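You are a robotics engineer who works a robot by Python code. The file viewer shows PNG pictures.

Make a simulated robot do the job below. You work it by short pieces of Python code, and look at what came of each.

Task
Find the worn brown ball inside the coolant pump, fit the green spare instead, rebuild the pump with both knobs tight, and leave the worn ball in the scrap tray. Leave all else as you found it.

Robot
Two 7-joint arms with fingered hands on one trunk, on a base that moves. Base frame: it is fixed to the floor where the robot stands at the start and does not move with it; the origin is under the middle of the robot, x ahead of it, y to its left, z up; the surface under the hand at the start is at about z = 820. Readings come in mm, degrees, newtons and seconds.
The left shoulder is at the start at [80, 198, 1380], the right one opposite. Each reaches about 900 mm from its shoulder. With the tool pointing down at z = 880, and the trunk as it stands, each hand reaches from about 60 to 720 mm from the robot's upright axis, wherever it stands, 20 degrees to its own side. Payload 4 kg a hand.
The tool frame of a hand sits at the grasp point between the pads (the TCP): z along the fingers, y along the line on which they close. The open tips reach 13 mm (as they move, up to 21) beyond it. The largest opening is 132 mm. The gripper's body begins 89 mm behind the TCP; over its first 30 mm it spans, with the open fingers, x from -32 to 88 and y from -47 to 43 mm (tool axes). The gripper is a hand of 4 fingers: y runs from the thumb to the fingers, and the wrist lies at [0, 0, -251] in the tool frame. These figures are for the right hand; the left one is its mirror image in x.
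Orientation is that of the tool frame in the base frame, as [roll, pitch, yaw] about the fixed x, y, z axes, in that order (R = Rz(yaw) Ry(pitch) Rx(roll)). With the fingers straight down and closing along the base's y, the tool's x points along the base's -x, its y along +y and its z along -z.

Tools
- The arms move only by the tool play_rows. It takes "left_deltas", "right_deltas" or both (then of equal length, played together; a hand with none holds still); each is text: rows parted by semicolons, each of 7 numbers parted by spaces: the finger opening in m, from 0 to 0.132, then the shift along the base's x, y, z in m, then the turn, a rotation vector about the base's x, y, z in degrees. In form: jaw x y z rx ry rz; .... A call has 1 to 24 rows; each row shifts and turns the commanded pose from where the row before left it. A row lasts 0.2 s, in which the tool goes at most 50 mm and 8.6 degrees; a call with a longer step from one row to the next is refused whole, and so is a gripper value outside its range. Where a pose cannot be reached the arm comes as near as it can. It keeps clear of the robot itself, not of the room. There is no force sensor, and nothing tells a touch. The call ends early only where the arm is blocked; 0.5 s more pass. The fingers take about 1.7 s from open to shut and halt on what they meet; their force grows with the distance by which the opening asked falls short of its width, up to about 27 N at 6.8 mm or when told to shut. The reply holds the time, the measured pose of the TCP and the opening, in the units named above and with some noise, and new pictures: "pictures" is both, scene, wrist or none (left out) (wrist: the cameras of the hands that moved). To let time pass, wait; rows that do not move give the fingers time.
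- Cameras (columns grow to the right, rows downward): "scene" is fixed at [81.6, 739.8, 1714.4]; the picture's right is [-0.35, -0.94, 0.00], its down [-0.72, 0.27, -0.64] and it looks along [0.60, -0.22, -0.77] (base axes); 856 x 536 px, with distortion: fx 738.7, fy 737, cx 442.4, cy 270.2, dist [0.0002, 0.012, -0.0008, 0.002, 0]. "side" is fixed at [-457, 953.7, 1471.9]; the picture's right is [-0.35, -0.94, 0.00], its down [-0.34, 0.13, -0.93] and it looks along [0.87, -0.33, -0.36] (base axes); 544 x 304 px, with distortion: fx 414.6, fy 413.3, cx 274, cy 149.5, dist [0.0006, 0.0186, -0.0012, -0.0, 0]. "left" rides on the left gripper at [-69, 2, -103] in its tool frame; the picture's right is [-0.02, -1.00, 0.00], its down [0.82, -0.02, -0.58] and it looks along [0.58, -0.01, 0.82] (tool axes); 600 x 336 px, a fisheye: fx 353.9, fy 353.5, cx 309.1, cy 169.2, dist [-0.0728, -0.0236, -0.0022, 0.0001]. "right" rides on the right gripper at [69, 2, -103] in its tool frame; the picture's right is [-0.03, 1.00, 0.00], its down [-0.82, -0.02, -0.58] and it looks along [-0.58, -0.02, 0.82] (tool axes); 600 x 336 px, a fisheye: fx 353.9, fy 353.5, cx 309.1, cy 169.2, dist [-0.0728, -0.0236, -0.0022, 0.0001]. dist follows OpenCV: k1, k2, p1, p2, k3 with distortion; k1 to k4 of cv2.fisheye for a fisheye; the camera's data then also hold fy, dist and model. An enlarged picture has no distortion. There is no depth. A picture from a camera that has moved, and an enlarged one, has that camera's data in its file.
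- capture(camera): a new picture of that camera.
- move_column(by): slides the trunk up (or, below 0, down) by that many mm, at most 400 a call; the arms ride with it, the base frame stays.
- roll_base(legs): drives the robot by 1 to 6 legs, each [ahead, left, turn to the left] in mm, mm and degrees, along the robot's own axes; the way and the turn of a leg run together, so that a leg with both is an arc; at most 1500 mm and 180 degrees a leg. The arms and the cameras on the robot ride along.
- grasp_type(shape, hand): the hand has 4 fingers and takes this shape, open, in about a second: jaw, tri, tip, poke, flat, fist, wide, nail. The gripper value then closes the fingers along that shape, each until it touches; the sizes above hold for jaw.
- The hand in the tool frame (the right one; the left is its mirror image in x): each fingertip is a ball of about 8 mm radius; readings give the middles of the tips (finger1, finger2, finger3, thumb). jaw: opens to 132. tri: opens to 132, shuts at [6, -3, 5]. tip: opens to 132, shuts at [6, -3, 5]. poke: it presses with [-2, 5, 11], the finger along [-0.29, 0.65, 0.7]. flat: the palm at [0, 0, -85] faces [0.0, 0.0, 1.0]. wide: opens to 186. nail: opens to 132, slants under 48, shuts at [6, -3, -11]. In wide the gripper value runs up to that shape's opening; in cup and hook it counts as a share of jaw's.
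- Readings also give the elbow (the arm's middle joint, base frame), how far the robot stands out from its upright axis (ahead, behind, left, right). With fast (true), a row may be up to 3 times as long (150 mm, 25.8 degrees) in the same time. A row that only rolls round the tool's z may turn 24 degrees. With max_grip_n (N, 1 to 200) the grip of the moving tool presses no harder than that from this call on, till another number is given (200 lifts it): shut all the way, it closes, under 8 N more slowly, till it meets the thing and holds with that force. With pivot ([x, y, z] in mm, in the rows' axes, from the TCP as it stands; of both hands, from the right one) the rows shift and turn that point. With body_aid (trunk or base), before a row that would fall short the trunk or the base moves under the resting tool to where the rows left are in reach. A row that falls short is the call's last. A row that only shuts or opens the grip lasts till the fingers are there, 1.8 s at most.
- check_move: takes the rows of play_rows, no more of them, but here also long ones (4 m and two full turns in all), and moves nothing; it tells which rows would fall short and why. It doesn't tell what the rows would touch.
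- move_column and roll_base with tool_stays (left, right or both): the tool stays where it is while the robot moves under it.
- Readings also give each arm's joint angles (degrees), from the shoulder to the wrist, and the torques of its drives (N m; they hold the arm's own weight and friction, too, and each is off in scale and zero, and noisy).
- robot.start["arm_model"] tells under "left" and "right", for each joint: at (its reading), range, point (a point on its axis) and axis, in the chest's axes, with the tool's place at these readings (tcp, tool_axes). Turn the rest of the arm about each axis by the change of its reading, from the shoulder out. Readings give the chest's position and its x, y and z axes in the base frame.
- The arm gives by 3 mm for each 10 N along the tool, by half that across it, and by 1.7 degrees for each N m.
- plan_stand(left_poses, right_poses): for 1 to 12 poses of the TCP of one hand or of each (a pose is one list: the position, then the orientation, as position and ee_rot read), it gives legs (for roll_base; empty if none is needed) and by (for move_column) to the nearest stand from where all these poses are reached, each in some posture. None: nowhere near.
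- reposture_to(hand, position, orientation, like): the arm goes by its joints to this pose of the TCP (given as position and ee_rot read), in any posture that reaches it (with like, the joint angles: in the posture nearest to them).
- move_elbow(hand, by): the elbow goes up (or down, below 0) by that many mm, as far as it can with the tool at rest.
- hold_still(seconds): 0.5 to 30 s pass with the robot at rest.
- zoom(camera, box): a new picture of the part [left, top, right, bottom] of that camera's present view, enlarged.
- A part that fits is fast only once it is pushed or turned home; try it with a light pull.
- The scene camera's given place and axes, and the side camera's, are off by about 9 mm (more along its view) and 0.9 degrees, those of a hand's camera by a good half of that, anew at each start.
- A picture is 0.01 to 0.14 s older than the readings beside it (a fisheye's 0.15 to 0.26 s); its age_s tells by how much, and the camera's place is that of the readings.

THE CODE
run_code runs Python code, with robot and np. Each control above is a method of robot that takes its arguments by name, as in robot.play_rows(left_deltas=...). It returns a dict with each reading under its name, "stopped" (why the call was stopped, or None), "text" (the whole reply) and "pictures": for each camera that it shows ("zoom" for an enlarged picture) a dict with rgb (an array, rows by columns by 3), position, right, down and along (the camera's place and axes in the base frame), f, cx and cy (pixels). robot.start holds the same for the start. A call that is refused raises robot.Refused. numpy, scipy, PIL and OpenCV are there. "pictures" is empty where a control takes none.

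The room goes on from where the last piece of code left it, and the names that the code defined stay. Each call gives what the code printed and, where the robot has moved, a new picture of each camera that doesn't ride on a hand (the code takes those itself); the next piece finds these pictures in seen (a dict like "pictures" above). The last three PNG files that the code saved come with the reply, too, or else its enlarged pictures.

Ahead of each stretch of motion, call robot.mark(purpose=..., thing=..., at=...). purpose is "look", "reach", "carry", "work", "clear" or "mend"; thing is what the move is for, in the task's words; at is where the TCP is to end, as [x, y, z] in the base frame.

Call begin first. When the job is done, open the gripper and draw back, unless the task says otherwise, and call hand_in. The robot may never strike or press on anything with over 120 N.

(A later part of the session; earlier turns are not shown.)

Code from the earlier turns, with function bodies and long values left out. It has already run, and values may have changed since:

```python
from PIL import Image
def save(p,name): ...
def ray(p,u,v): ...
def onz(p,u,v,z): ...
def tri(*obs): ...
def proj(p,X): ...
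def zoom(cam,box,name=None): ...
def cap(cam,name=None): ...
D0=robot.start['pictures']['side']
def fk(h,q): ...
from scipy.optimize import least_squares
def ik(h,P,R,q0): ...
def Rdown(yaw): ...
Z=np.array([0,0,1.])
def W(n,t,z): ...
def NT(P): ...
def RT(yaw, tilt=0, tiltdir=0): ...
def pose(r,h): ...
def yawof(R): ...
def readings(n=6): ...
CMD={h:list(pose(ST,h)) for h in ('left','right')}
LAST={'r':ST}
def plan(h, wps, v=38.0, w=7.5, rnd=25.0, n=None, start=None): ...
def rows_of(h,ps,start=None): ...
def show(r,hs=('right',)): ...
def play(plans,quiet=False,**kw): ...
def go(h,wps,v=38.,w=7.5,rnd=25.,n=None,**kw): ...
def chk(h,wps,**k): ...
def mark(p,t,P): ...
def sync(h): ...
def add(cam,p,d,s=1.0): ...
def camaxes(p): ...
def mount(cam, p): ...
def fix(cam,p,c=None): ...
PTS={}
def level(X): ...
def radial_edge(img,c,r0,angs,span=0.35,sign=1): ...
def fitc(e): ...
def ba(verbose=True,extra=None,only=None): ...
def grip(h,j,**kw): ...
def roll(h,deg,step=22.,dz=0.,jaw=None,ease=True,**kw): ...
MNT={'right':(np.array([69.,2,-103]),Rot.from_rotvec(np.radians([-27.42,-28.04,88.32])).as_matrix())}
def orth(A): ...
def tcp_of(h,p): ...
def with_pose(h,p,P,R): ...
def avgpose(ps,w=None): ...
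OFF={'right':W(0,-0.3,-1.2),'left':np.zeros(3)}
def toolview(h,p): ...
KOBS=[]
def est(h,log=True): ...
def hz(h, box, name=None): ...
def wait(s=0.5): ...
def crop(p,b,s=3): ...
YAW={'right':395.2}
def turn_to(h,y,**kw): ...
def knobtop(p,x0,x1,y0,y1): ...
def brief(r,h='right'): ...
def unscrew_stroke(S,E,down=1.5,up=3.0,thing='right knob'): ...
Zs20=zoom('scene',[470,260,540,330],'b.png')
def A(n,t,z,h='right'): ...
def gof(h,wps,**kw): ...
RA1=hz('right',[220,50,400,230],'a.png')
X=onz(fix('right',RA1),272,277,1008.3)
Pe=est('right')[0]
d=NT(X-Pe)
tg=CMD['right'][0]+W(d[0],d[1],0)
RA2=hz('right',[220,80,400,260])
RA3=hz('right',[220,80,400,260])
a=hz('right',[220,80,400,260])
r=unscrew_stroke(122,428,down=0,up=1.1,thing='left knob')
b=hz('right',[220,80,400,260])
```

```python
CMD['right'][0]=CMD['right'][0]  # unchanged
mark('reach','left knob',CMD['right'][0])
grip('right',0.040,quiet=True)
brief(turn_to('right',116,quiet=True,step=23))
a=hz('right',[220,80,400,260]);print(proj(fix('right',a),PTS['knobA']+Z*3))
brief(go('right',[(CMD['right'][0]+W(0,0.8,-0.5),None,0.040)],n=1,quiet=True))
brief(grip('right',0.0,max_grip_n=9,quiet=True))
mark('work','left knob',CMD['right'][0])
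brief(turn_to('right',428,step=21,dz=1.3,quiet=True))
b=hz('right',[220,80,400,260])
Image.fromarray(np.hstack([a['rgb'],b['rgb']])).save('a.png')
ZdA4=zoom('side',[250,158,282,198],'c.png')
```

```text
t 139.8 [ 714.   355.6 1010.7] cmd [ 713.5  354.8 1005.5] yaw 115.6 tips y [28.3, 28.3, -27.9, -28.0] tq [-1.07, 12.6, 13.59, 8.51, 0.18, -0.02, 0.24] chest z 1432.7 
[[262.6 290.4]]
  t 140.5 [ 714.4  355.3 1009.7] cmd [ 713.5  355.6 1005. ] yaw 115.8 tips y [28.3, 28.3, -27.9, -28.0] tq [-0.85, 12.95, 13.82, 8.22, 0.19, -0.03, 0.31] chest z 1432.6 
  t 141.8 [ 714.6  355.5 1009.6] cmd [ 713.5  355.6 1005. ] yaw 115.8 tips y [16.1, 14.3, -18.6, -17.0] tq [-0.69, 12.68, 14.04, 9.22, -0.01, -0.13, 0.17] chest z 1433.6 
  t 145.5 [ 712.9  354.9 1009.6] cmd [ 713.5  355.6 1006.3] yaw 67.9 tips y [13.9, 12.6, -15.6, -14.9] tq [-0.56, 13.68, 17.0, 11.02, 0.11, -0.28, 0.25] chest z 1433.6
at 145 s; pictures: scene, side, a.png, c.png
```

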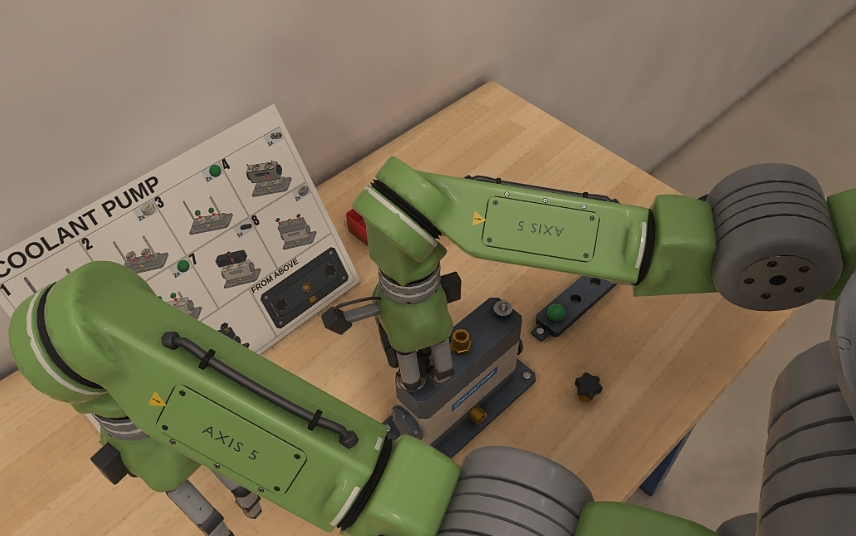

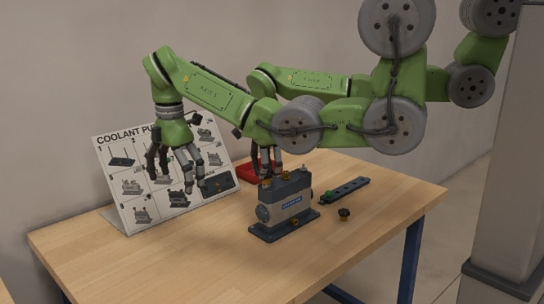

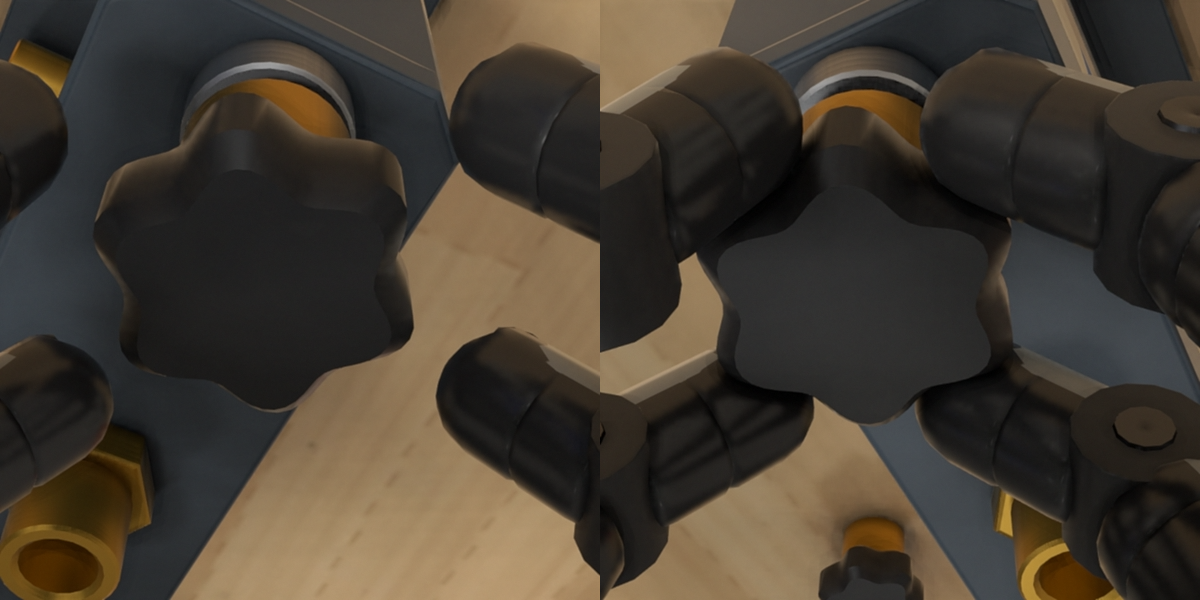

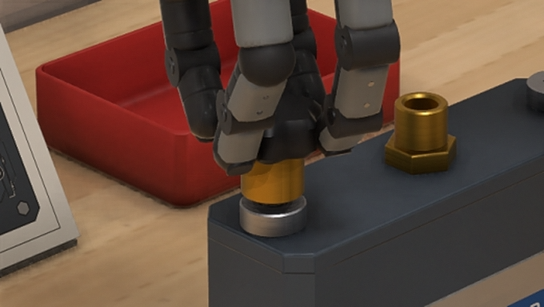

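```python
r=unscrew_stroke(130,428,down=0.3,up=1.5,thing='left knob')
a=hz('right',[220,80,400,260])
r=go('right',[(CMD['right'][0]+Z*3,None,None)],n=2,quiet=True);brief(r)
b=hz('right',[220,80,400,260])
Image.fromarray(np.hstack([a['rgb'],b['rgb']])).save('a.png')
ZdA4=zoom('side',[250,158,282,198],'c.png')
```

```text
t 150.1 [ 715.2  355.8 1010.8] cmd [ 713.5  355.6 1006. ] yaw 129.7 tips y [28.0, 28.4, -27.5, -29.5] tq [-1.01, 12.66, 13.49, 8.17, 0.12, 0.08, 0.17] chest z 1433.7 
  t 151.4 [ 715.1  355.7 1010.7] cmd [ 713.5  355.6 1006. ] yaw 130.0 tips y [17.0, 15.6, -17.5, -18.9] tq [-0.92, 12.8, 14.35, 8.6, 0.08, -0.04, 0.2] chest z 1433.7 
  t 155.1 [ 712.7  355.5 1012.1] cmd [ 713.5  355.6 1007.5] yaw 68.4 tips y [15.4, 11.7, -12.4, -16.1] tq [-0.06, 13.79, 16.4, 9.83, -0.15, -0.61, 0.24] chest z 1432.9 
  t 155.8 [ 713.9  355.5 1014.8] cmd [ 713.5  355.6 1010.5] yaw 68.3 tips y [16.8, 11.7, -12.4, -16.5] tq [-0.7, 13.37, 16.21, 10.78, 0.1, -0.28, 0.3] chest z 1432.9
at 156 s; pictures: scene, side, a.png, c.png
```

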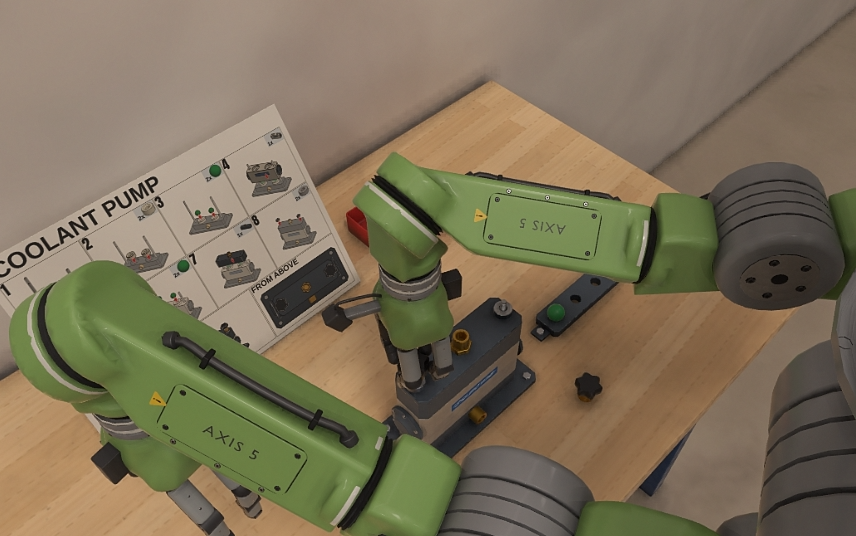

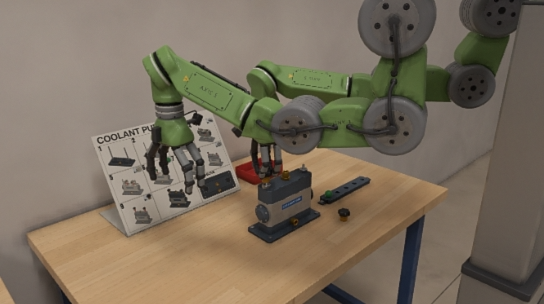

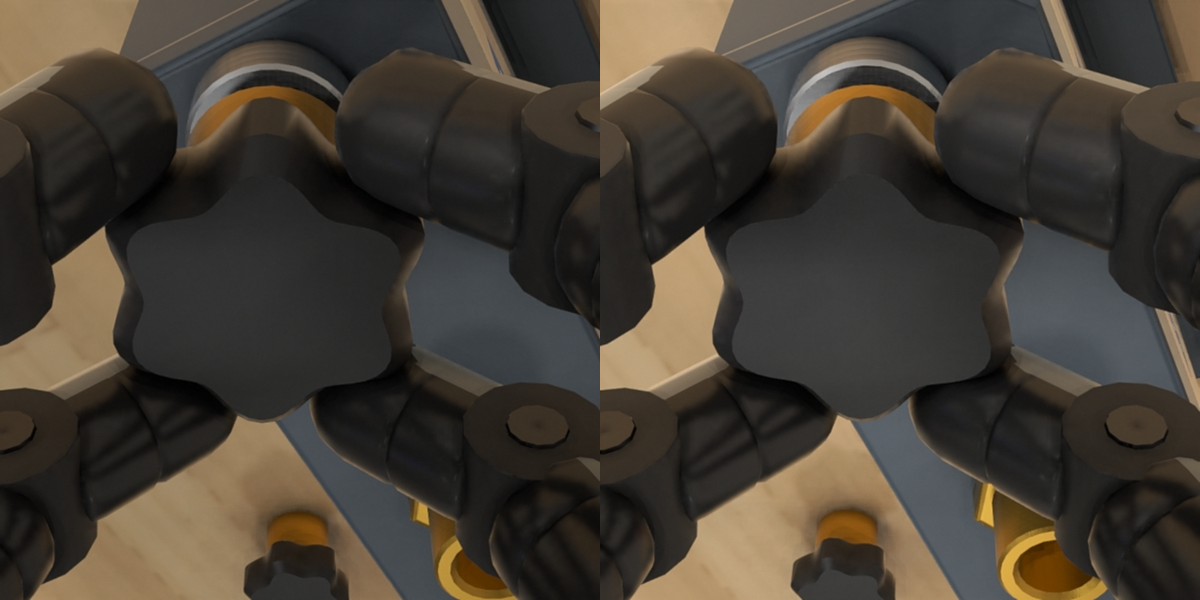

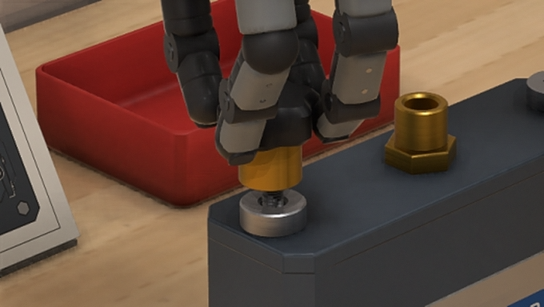

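```python
mark('carry','left knob',W(596,230,851))
r=go('right',[(CMD['right'][0]+Z*24,None,None)],v=9,quiet=True);brief(r)
RODA_s=zoom('scene',[385,340,455,410]);RODA_d=zoom('side',[250,158,282,198])
wps=[(A(645,290,1040),RT(375),None),(A(598,232,1000),RT(325),None),(A(596,230,857),RT(270),None)]
r=go('right',wps,v=34,rnd=40,quiet=True);brief(r);YAW['right']=270
r=go('right',[(A(596,230,849.7),None,None)],n=3,quiet=True);brief(r)
c=proj(fix('side',D0),W(596,230,835))[0];Zd21=zoom('side',[c[0]-20,c[1]-18,c[0]+20,c[1]+14],'c.png')
RODA_s=zoom('scene',[385,340,455,410],'a.png');RODA_d=zoom('side',[250,158,282,198],'b.png')
```

```text
t 157.1 [ 714.7  356.  1039. ] cmd [ 713.5  355.6 1034.5] yaw 67.9 tips y [16.8, 13.2, -12.4, -15.8] tq [-0.76, 12.53, 15.06, 8.78, 0.02, 0.13, 0.22] chest z 1433.8 
  t 162.3 [596.2 230.8 857.5] cmd [595.8 229.7 852.5] yaw 270.2 tips y [16.8, 12.5, -12.4, -15.8] tq [-0.91, 4.83, 12.93, 9.33, 0.07, 0.0, 0.2] chest z 1429.7 
  t 163.4 [596.8 230.1 850.3] cmd [595.8 229.7 845.2] yaw 270.2 tips y [15.6, 12.4, -12.4, -15.9] tq [-0.47, 3.93, 10.62, 7.17, -0.02, -0.05, 0.16] chest z 1428.9
at 163 s; pictures: scene, side, c.png, a.png, b.png
```

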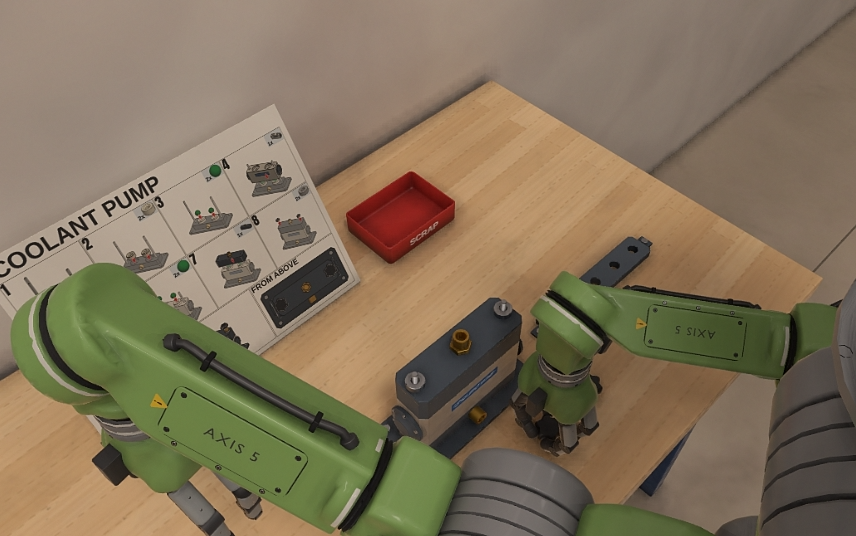

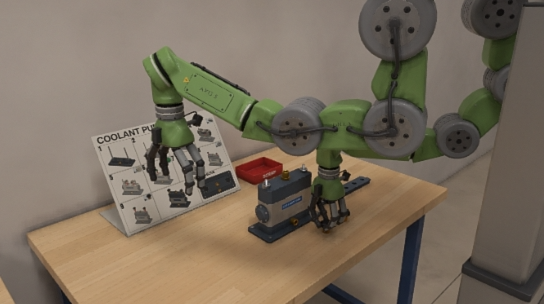

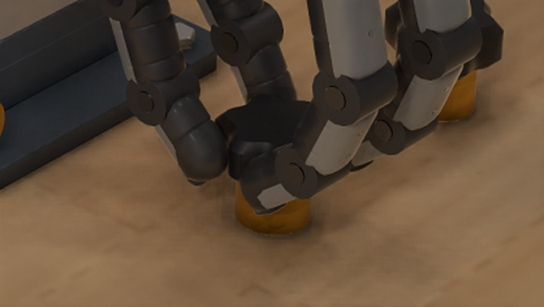

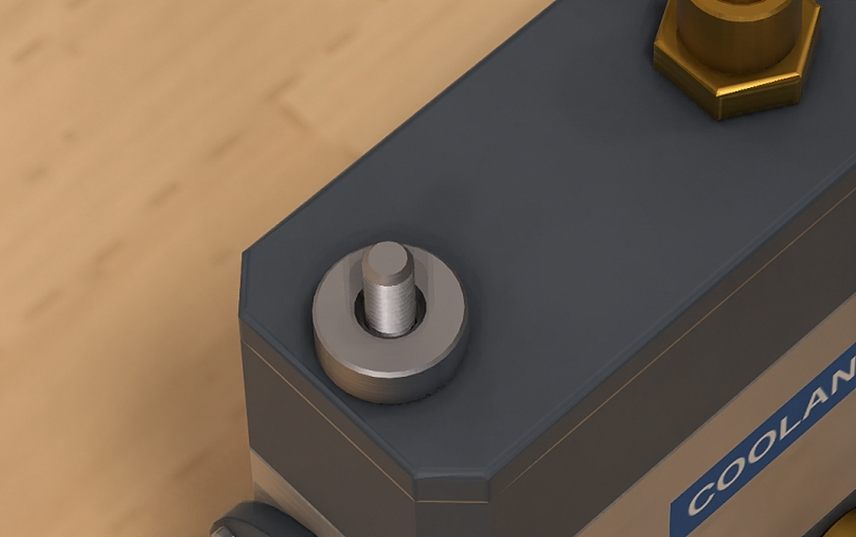

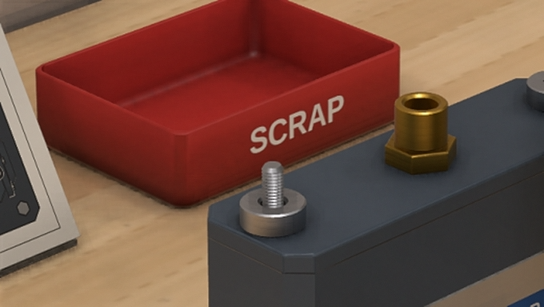

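```python
add('scene',RODA_s,{'rodA':(388,258),'c1':(417,471),'c2':(488,471)},1.5);add('side',RODA_d,{'rodA':(272,164),'c1':(285,254),'c2':(315,253)},1.2)
for nm,a,b in [('rodA',(388,258),(272,164)),('c1',(417,471),(285,254)),('c2',(488,471),(315,253))]:
    print(nm,NT(tri((fix('scene',RODA_s),*a),(fix('side',RODA_d),*b))[0]))
for uv in [(417,471),(488,471),(243,316),(246,251)]: print(NT(onz(fix('scene',RODA_s),*uv,969)))
for uv in [(313,289),(378,290),(553,427),(556,483)]: print(NT(onz(fix('scene',Zs20),*uv,969)))
mark('clear','left knob',W(700,30,1040))
r=grip('right',0.046,quiet=True);brief(r)
PARKA=(CMD['right'][0].copy(),CMD['right'][1].copy())
RkA=hz('right',[220,80,400,260])
OFF['left']=W(-0.5,-1,0)
pr=plan('right',[(A(596,230,905),None,None),(A(610,120,985),None,None),(A(700,20,1040),None,None)],v=38,rnd=40)
wl=[(A(722,430,1065,'left'),RT(92),0.095),(A(713.5,300,1040,'left'),RT(90),0.09)]
chk('left',wl)
r=play({'right':pr},quiet=True);brief(r)
mark('reach','pump cover',W(713.5,280.5,959))
r=go('left',wl,v=38)
L1=hz('left',[150,0,486,336],'a.png');L1f=cap('left','b.png');R22=cap('right','c.png')
```

```text
rodA [713.4 356.7 990.9]
c1 [694.  369.2 966.5]
c2 [686.4 361.8 967. ]
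[692.9 370.1 969. ]
[685.4 362.4 969. ]
[731.5 370.9 969. ]
[740.  362.8 969. ]
[740.1 200.1 969. ]
[732.4 192.4 969. ]
[692.7 192.5 969. ]
[684.7 200.6 969. ]
  t 165.1 [597.4 229.2 850.3] cmd [595.8 229.7 845.2] yaw 270.2 tips y [32.8, 32.2, -31.1, -31.6] tq [-0.79, 4.84, 12.16, 8.72, 0.03, 0.05, 0.15] chest z 1429.9 
every row is in reach
left fingertips at the last pose, as now bent (base frame): [[595.0, 565.0, 1037.0], [581.0, 598.0, 1037.0], [474.0, 552.0, 1036.0], [489.0, 519.0, 1035.0]]
  t 167.8 [ 701.9   19.8 1040.3] cmd [ 699.8   19.7 1035.5] yaw 270.2 tips y [32.8, 31.7, -31.1, -31.6] tq [-1.17, 6.27, 14.3, 8.9, 0.08, -0.1, 0.27] chest z 1428.1 
left t 171.0 NT [ 712.5  301.3 1042.6] yaw 90.0 err [-1.5  0.3  2.6] [ 0.  -0.1  0. ] open 90.3 stopped None
   tips [[-18.5, 52.5, 6.5], [18.2, 53.0, 6.2], [18.5, -53.2, 6.6], [-17.5, -53.3, 6.5]] q [-18.4, -19.2, 84.8, 42.8, 52.8, -138.4, 70.9] tq [0.16, 9.69, 12.34, 5.64, 0.03, 0.02, -0.08]
at 171 s; pictures: scene, side, a.png, b.png, c.png
```

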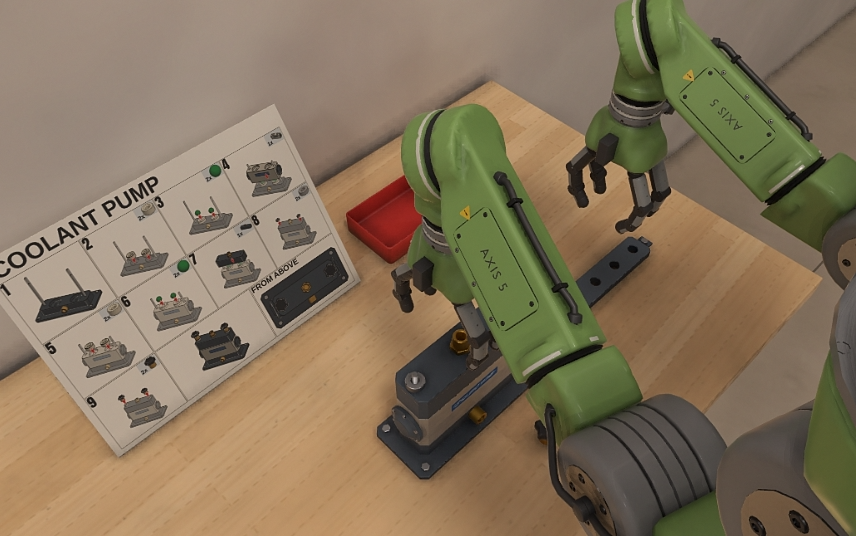

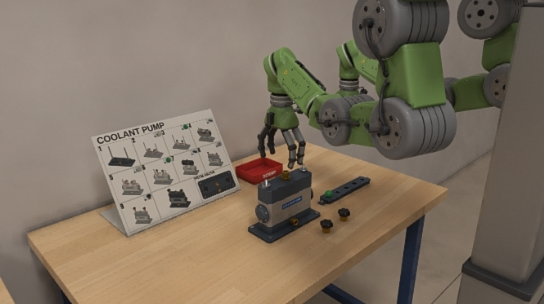

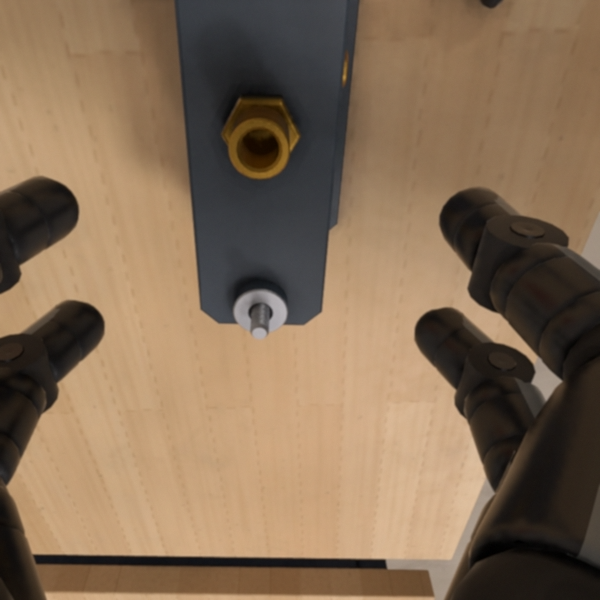

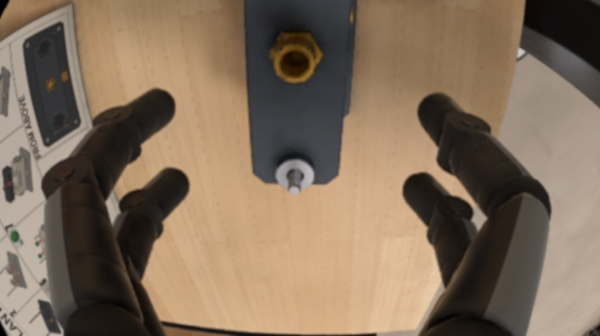

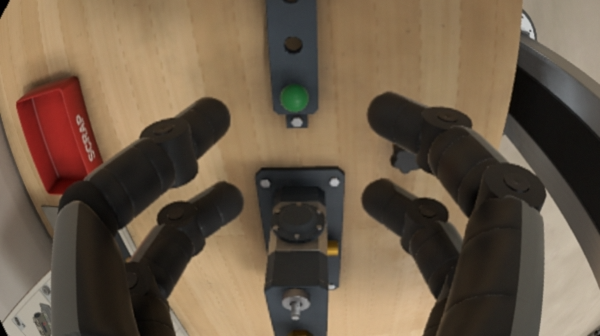

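```python
L1a=hz('left',[225,15,365,215],'a.png')
Lt1=hz('left',[100,75,240,225]);Lt2=hz('left',[375,80,515,230])
Image.fromarray(np.hstack([Lt1['rgb'],Lt2['rgb']])).save('b.png')
R22a=hz('right',[225,20,375,330],'c.png')
for p,ts in ((Lt1,[[-18,53,6],[18,53,6]]),(Lt2,[[18,-53,6],[-18,-53,6]])):
    for t in ts: print(t,proj(fix('left',toolview('left',p)),t),8*p['f']/np.linalg.norm(np.array(t)-MNT['left'][0]))
for k in ['outlet']: print(k,proj(fix('left',L1a),PTS[k]))
for k in ['ball','h1','rb','b3']: print(k,proj(fix('right',R22a),PTS[k]))
```

```text
[-18, 53, 6] [[323.8 163. ]] 69.36698289016324
[18, 53, 6] [[392.5 435.5]] 61.05492908303887
[18, -53, 6] [[220. 432.]] 61.57021518195983
[-18, -53, 6] [[304.4 160.4]] 69.76131456532167
outlet [[339.4 161.6]]
ball [[291.7 162.1]]
h1 [[287.5  60.1]]
rb [[295.5 205.3]]
b3 [[360.8 310. ]]
at 171 s; pictures: a.png, b.png, c.png
```

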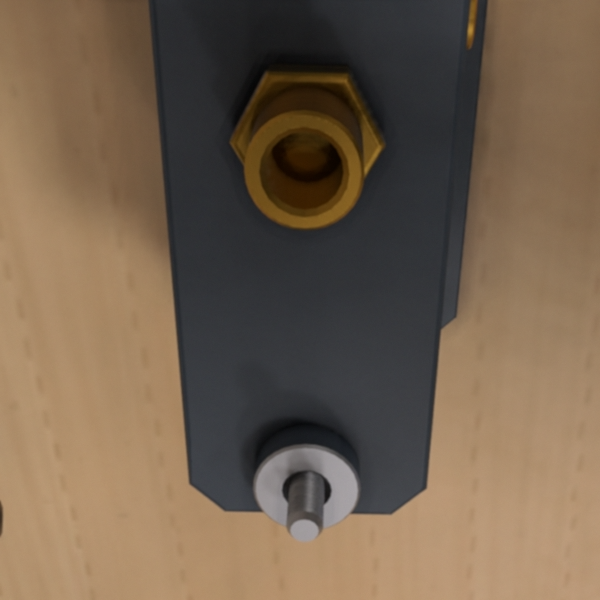

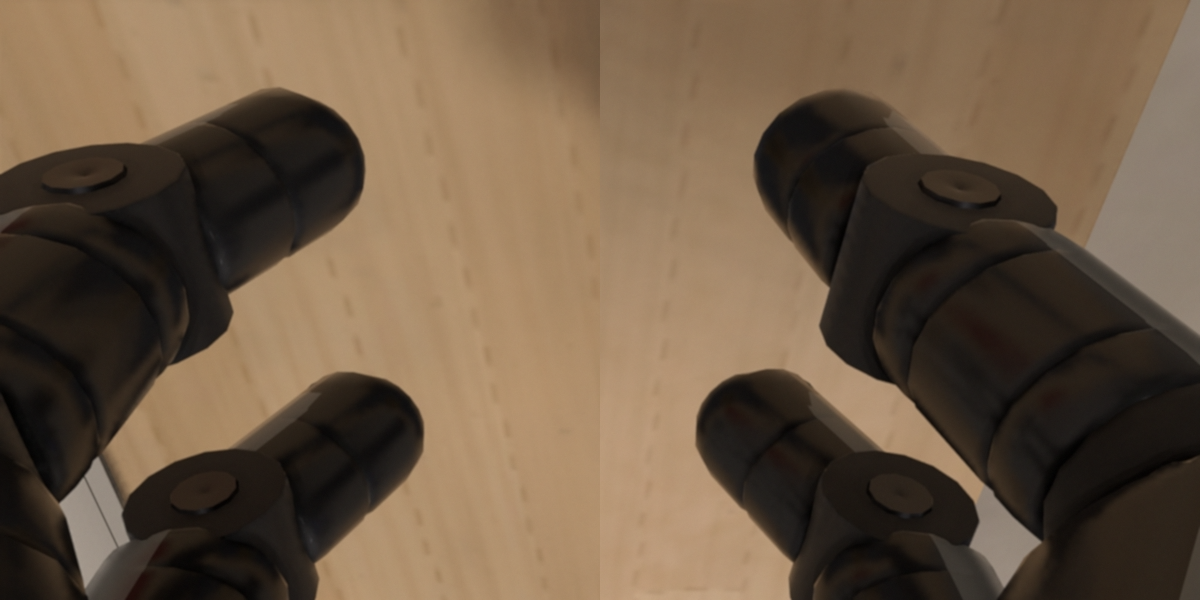

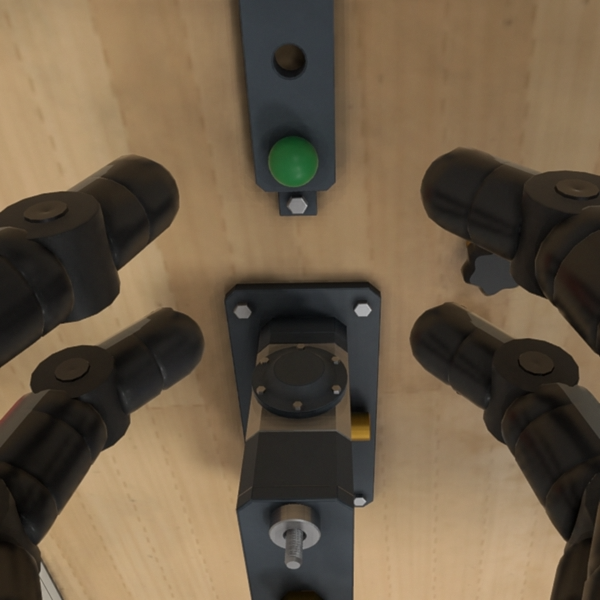

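```python
def conefit(p,e):
    # centre of a ball's outline, by rays
    D=np.array([[(u-p['cx'])/p['f'],(v-p['cy'])/p['f'],1] for u,v in e]);D/=np.linalg.norm(D,axis=1)[:,None]
    c0,_=fitc(e)
    def f(x):
        a=np.array([(x[0]-p['cx'])/p['f'],(x[1]-p['cy'])/p['f'],1]);a/=np.linalg.norm(a)
        return (np.arccos(np.clip(D@a,-1,1))-x[2]/p['f'])*p['f']
    s=least_squares(f,c0,loss='soft_l1');return s.x,s.fun.std()
for p,t,c,r0,an in [(Lt1,[-18,53,6],(293,162),72,(-60,50)),(Lt1,[18,53,6],(362,432),62,(-75,40)),(Lt2,[-18,-53,6],(228,165),73,(140,250)),(Lt2,[18,-53,6],(158,431),62,(150,260))]:
    e=radial_edge(p['rgb'],c,r0,np.arange(*an,6),span=0.2);x,sd=conefit(p,e);print(t,x,sd,8/np.sin(x[2]/p['f']))
    KOBS.append(('left',toolview('left',p),np.array(t,float),x[0],x[1],3.5))
add('left',L1a,{'outlet':(304,170),'rodA':(304,530),'c1':(393,514),'c2':(426,488)},2)
add('right',R22a,{'ball':(293.5,161),'h1':(289.5,60),'rb':(297,205),'b3':(363,310),'b4':(242,311),'b2':(360,501),'rodB':(293,564)},1)
def level(X):
    o=[]
    for grp in (['b1','b2','b3','b4'],['h1','h2','h3','h4'],['rb','rb2'],['knobA','knobB'],['rodA','rodB'],['c1','c2']):
        g=[X[k][2] for k in grp if k in X]
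        o+= [(z-np.mean(g))/0.2 for z in g]
    o+=list(((X['knobA']+X['knobB'])/2-X['outlet'])[:2]/0.5)
    o+=list((X['knobA']-X['rodA'])[:2]/0.3)+list((X['knobB']-X['rodB'])[:2]/0.3)
    return np.array(o)
ba(extra=level)
```

```text
[-18, 53, 6] [287.1 165.4  64.1] 0.2832310254076742 141.44083329063574
[18, 53, 6] [359.1 435.6  56.3] 0.29673471071757807 161.0790730798222
[-18, -53, 6] [230.1 165.7  67.2] 0.5343860699849607 137.4200220157623
[18, -53, 6] [158.1 432.1  57.9] 0.47580306759545105 159.59983694997098
cost 32.1 n 73
scene [-3.17, -6.22, -11.21, -0.01, 0.31, -0.05] [1.85, 2.31, 2.67, 0.15, 0.12, 0.12]
side [-0.66, -0.57, 3.6, 0.05, 0.28, 0.26] [3.59, 3.93, 4.78, 0.19, 0.18, 0.18]
right [4.77, -3.26, 0.35, 0.17, -0.73, -0.25] [0.28, 0.28, 0.45, 0.1, 0.08, 0.09]
left [5.79, 0.77, -4.15, 0.31, 0.06, -0.08] [0.87, 0.81, 0.47, 0.32, 0.31, 0.19]
b1 [751.6 378.1 833.6] [0.8 0.8 0.9]
b2 [675.2 378.  833.6] [0.7 0.7 0.8]
b3 [676.1 182.  833.6] [0.4 0.4 0.8]
b4 [752.4 181.9 833.6] [0.6 0.8 0.9]
ball [714.2  75.8 845. ] [0.4 0.4 0.8]
c1 [693.4 369.3 966.9] [0.5 0.5 0.6]
c2 [686.  361.5 966.9] [0.5 0.4 0.6]
h1 [714.2  27.7 834. ] [0.4 0.4 0.9]
h2 [714.4 -20.4 834. ] [0.5 0.6 0.9]
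h3 [714.4 -68.6 834. ] [0.6 0.6 0.9]
h4 [ 714.7 -116.6  834. ] [0.6 0.7 0.9]
inlet [671.1 279.  840.1] [1.2 0.7 1.9]
knobA [ 713.4  356.1 1008.2] [0.4 0.4 0.5]
knobB [ 714.   204.2 1008.1] [0.3 0.3 0.5]
outlet [713.7 280.2 990.7] [0.3 0.3 0.5]
rb [714.3 109.  829.9] [0.4 0.4 0.9]
rb2 [ 715.  -149.5  829.9] [0.8 0.8 0.9]
rodA [713.4 356.2 990.2] [0.4 0.4 0.5]
rodB [713.9 204.3 990.2] [0.3 0.3 0.5]
at 171 s; pictures: none, as the robot has not moved
```

```python
Pe,Re=est('left');print(NT(Pe-CMD['left'][0]),yawof(Re))
OFF['left']=Pe-CMD['left'][0]
CEN=NT((PTS['rodA']+PTS['rodB'])/2);print(CEN)
r=go('left',[(A(CEN[0],CEN[1],1010,'left'),RT(90.2),0.08),(A(CEN[0],CEN[1],956,'left'),None,0.072)],v=24)
Pe,Re=est('left');print(NT(Pe),NT(Pe-CMD['left'][0]),yawof(Re))
L2=hz('left',[130,0,466,336],'a.png')
print(proj(fix('left',L2),[PTS['rodA'],PTS['outlet'],PTS['c1']]))
R23=hz('right',[225,180,375,336],'b.png')
Zd23=zoom('side',[248,150,322,205],'c.png')
```

```text
[-2.2 -0.8  2.7] 90.10470600795239
[713.7 280.2 990.2]
left t 172.7 NT [712.9 281.5 955.2] yaw 90.0 err [-3.   0.5  1.9] [ 0.1  0.  -0.2] open 71.3 stopped None
   tips [[-18.6, 44.4, 4.9], [17.7, 43.6, 5.2], [17.7, -44.7, 5.3], [-17.7, -44.0, 5.1]] q [-20.7, -14.8, 69.4, 44.0, 42.0, -122.0, 62.5] tq [0.63, 11.21, 11.9, 5.43, -0.16, 0.13, -0.11]
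[713.2 281.3 955. ] [-2.6  0.3  1.7] 90.06418682728622
[[299.  573.1]
 [295.8 383.7]
 [360.4 523.6]]
at 173 s; pictures: scene, side, a.png, b.png, c.png
```

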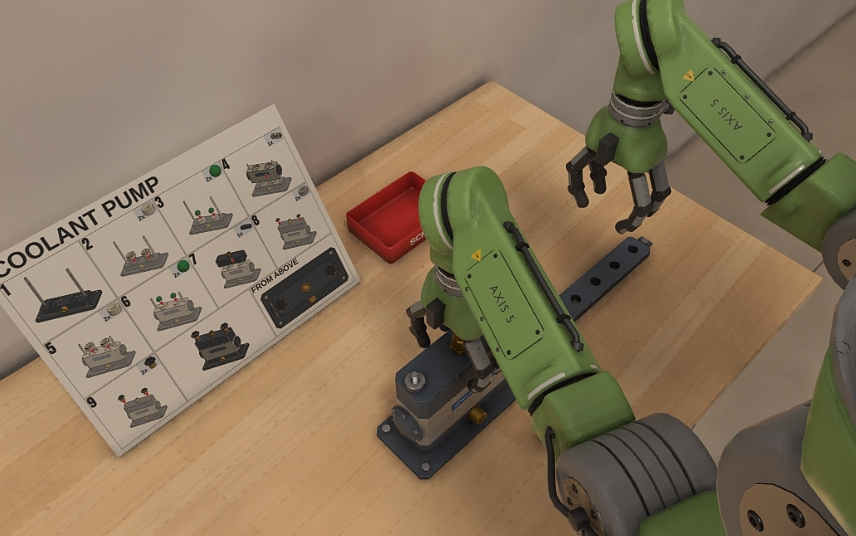

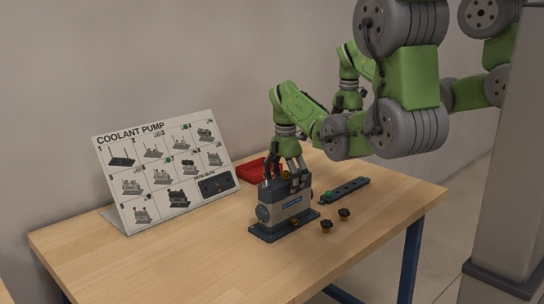

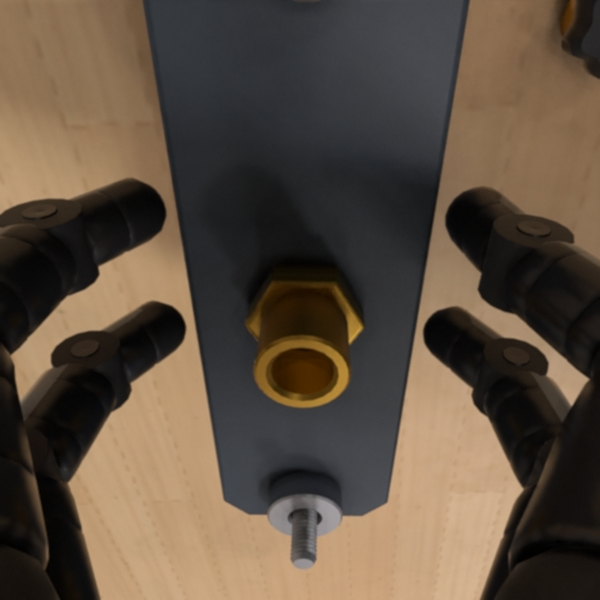

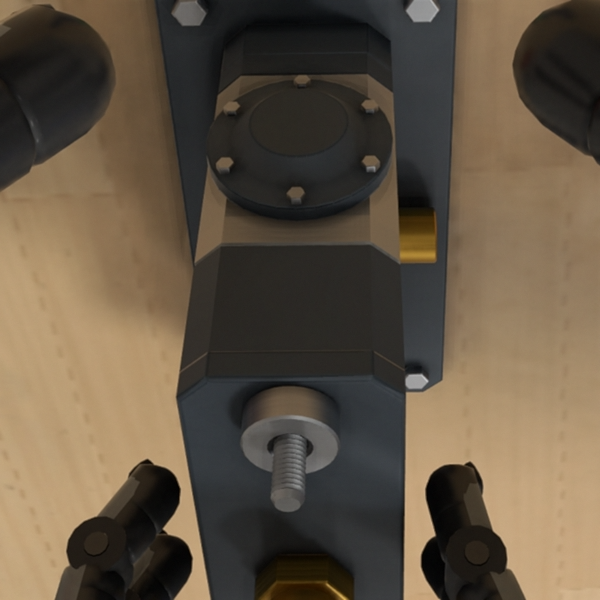

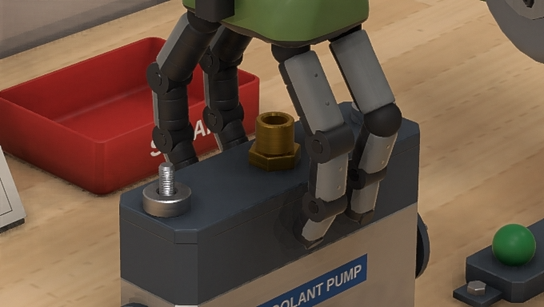

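```python
add('left',L2,{'outlet':(302,373),'rodA':(304,563),'c1':(361,517),'c2':(387,502)},1.5)
REF={}
def refs(tag):
    REF[tag]={'s':zoom('scene',[385,340,455,410]),'d':zoom('side',[248,150,322,205]),'r':hz('right',[225,180,375,336]),'l':hz('left',[200,120,400,336]),'cmd':(CMD['left'][0].copy(),CMD['left'][1].copy()),'rd':pose(LAST['r'],'left')}
    return REF[tag]
refs('cov0')
r=go('left',[(CMD['left'][0]+W(0.5,-0.6,0),None,0.064)],n=1,quiet=True)
r=grip('left',0.0,max_grip_n=22)
refs('cov1')
mark('carry','pump cover',W(725,560,1010))
r=go('left',[(CMD['left'][0]+Z*6,None,None)],n=3)
x=refs('cov2')
save(x['s'],'a.png');save(x['d'],'b.png')
Image.fromarray(np.hstack([x['r']['rgb'],x['l']['rgb']])).save('c.png')
```

```text
left t 174.7 NT [714.1 282.3 955.3] yaw 90.0 err [-2.3  1.9  2. ] [-0.   0.  -0.2] open 51.1 stopped None
   tips [[-17.9, 32.6, 5.5], [17.8, 31.9, 5.2], [18.1, -34.0, 4.6], [-18.2, -34.2, 5.1]] q [-20.8, -14.4, 69.1, 43.8, 41.9, -121.7, 62.4] tq [0.33, 11.43, 12.44, 6.43, -0.28, 0.22, -0.07]
left t 175.6 NT [714.2 282.  957.5] yaw 90.0 err [-2.1  1.6 -1.8] [ 0.1  0.  -0.2] open 48.0 stopped None
   tips [[-17.8, 30.8, 5.2], [18.0, 31.3, 3.9], [18.3, -31.6, 4.4], [-18.5, -31.0, 4.8]] q [-20.7, -14.9, 69.9, 43.9, 42.3, -122.4, 62.7] tq [0.39, 14.44, 14.91, 7.57, -0.14, -0.03, -0.03]
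at 176 s; pictures: scene, side, a.png, b.png, c.png
```

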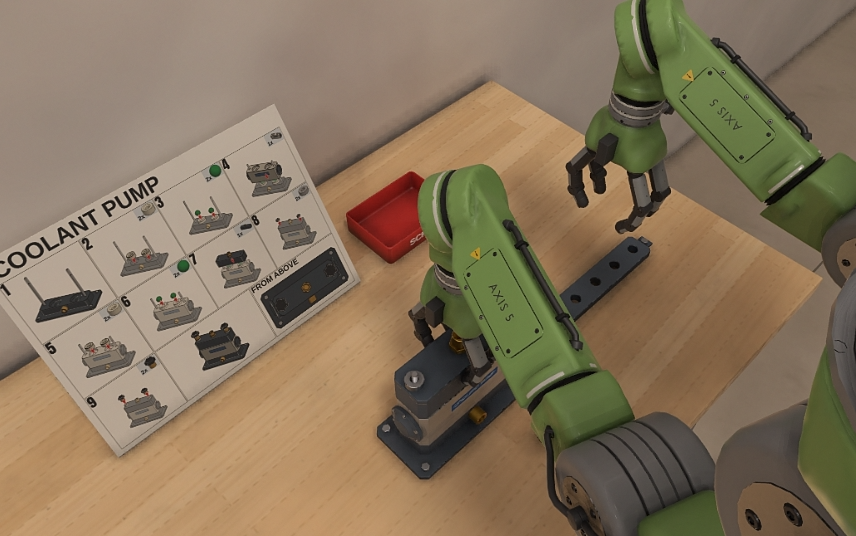

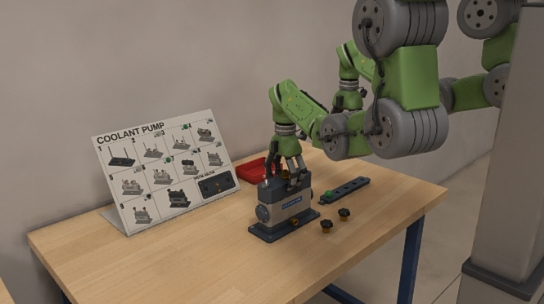

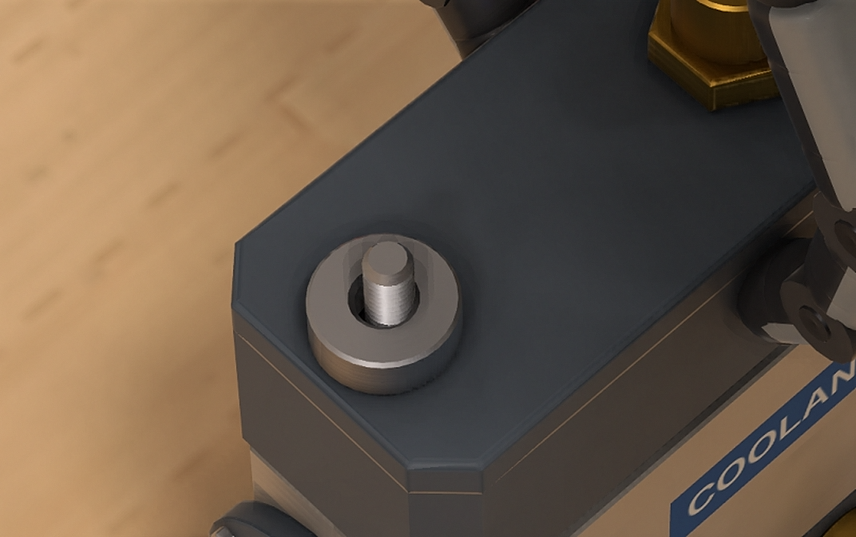

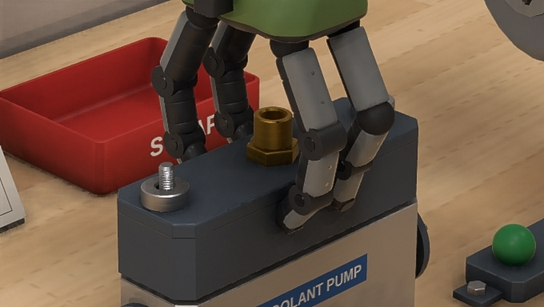

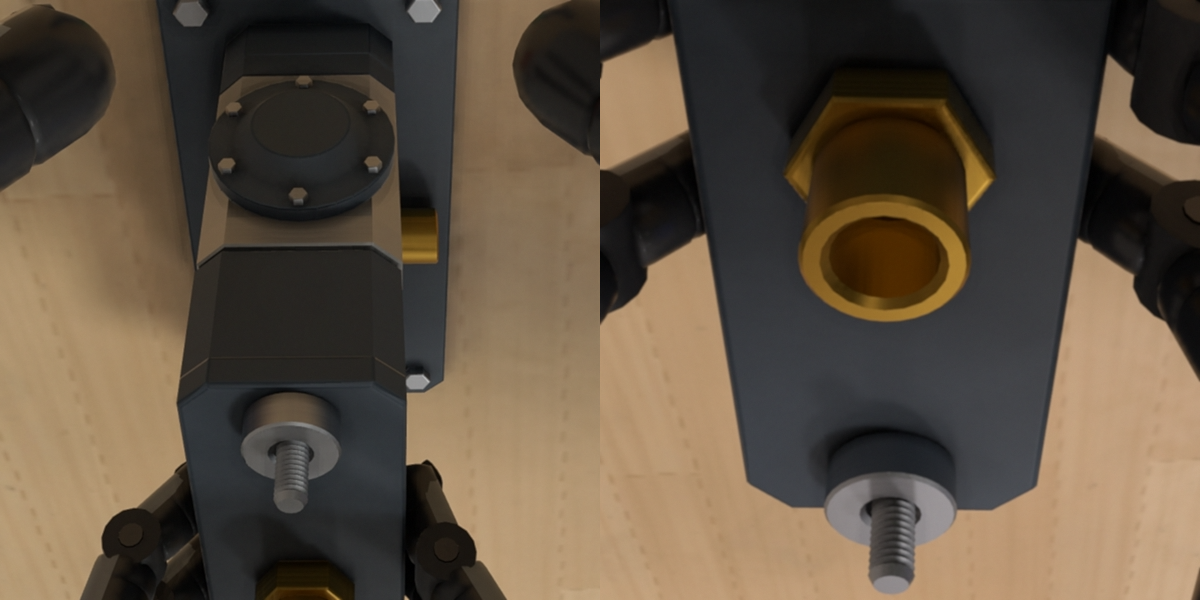

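```python
def showref(x):
    save(x['s'],'a.png');save(x['d'],'b.png');Image.fromarray(np.hstack([x['r']['rgb'],x['l']['rgb']])).save('c.png')
r=go('left',[(CMD['left'][0]+W(-0.5,-0.8,16),None,None)],v=8)
showref(refs('cov3'))
```

```text
left t 176.8 NT [714.9 280.6 977.1] yaw 90.0 err [-0.9  1.   1.8] [-0.   0.  -0.2] open 47.7 stopped None
   tips [[-17.8, 30.8, 5.2], [18.0, 31.3, 3.9], [18.3, -31.6, 4.4], [-18.5, -31.0, 4.8]] q [-21.0, -15.6, 73.1, 43.4, 44.1, -125.5, 64.9] tq [0.04, 14.09, 15.21, 7.21, 0.04, -0.02, 0.0]
at 177 s; pictures: scene, side, a.png, b.png, c.png
```

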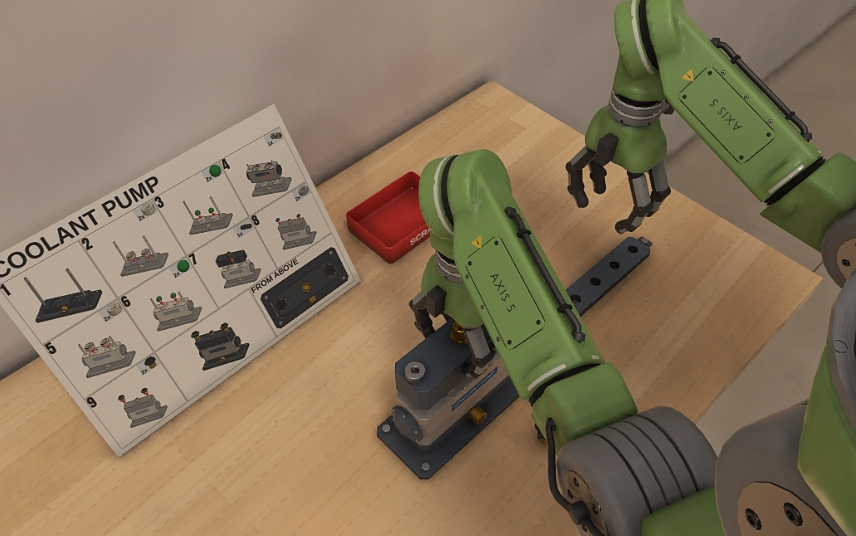

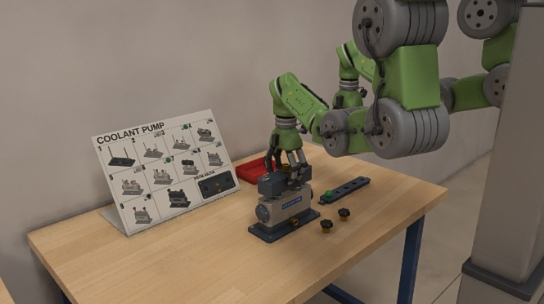

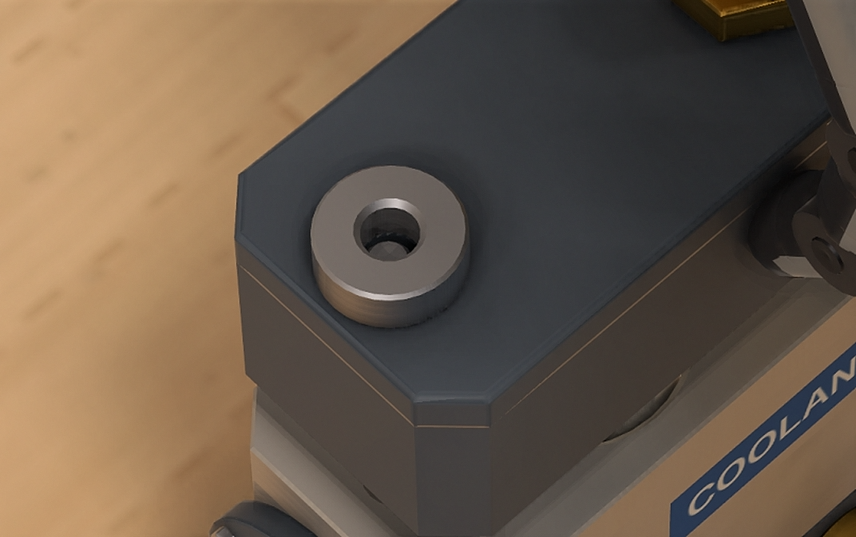

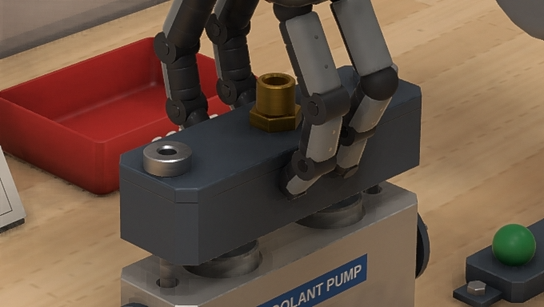

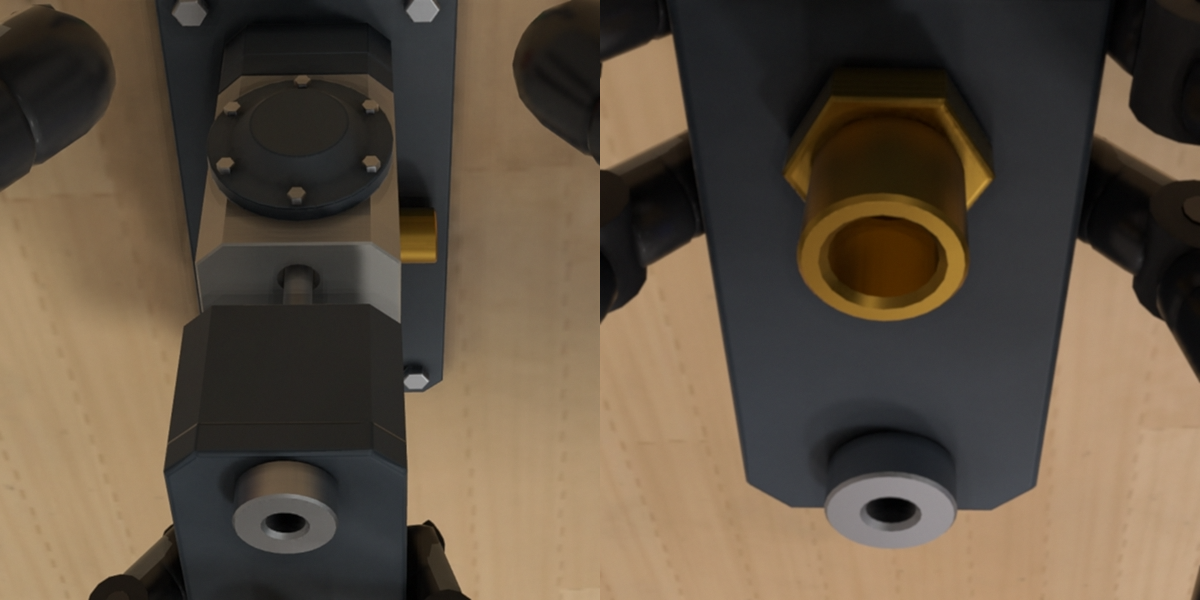

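```python
r=go('left',[(CMD['left'][0]+W(0,0,45),None,None)],v=14)
def refs(tag):
    REF[tag]={'s':zoom('scene',[380,315,460,415]),'d':zoom('side',[248,140,322,195]),'r':hz('right',[225,200,375,336]),'l':hz('left',[200,120,400,336]),'cmd':(CMD['left'][0].copy(),CMD['left'][1].copy()),'rd':pose(LAST['r'],'left')}
    return REF[tag]
showref(refs('cov4'))
```

```text
left t 178.5 NT [ 715.3  280.  1021. ] yaw 90.0 err [-0.5  0.4  0.7] [-0.   0.  -0.2] open 47.6 stopped None
   tips [[-17.8, 30.8, 5.2], [18.0, 31.3, 3.9], [18.3, -31.6, 4.4], [-18.5, -31.0, 4.8]] q [-20.9, -16.3, 79.8, 42.6, 49.8, -134.2, 70.4] tq [0.05, 13.65, 15.16, 7.33, -0.12, 0.09, -0.05]
at 178 s; pictures: scene, side, a.png, b.png, c.png
```

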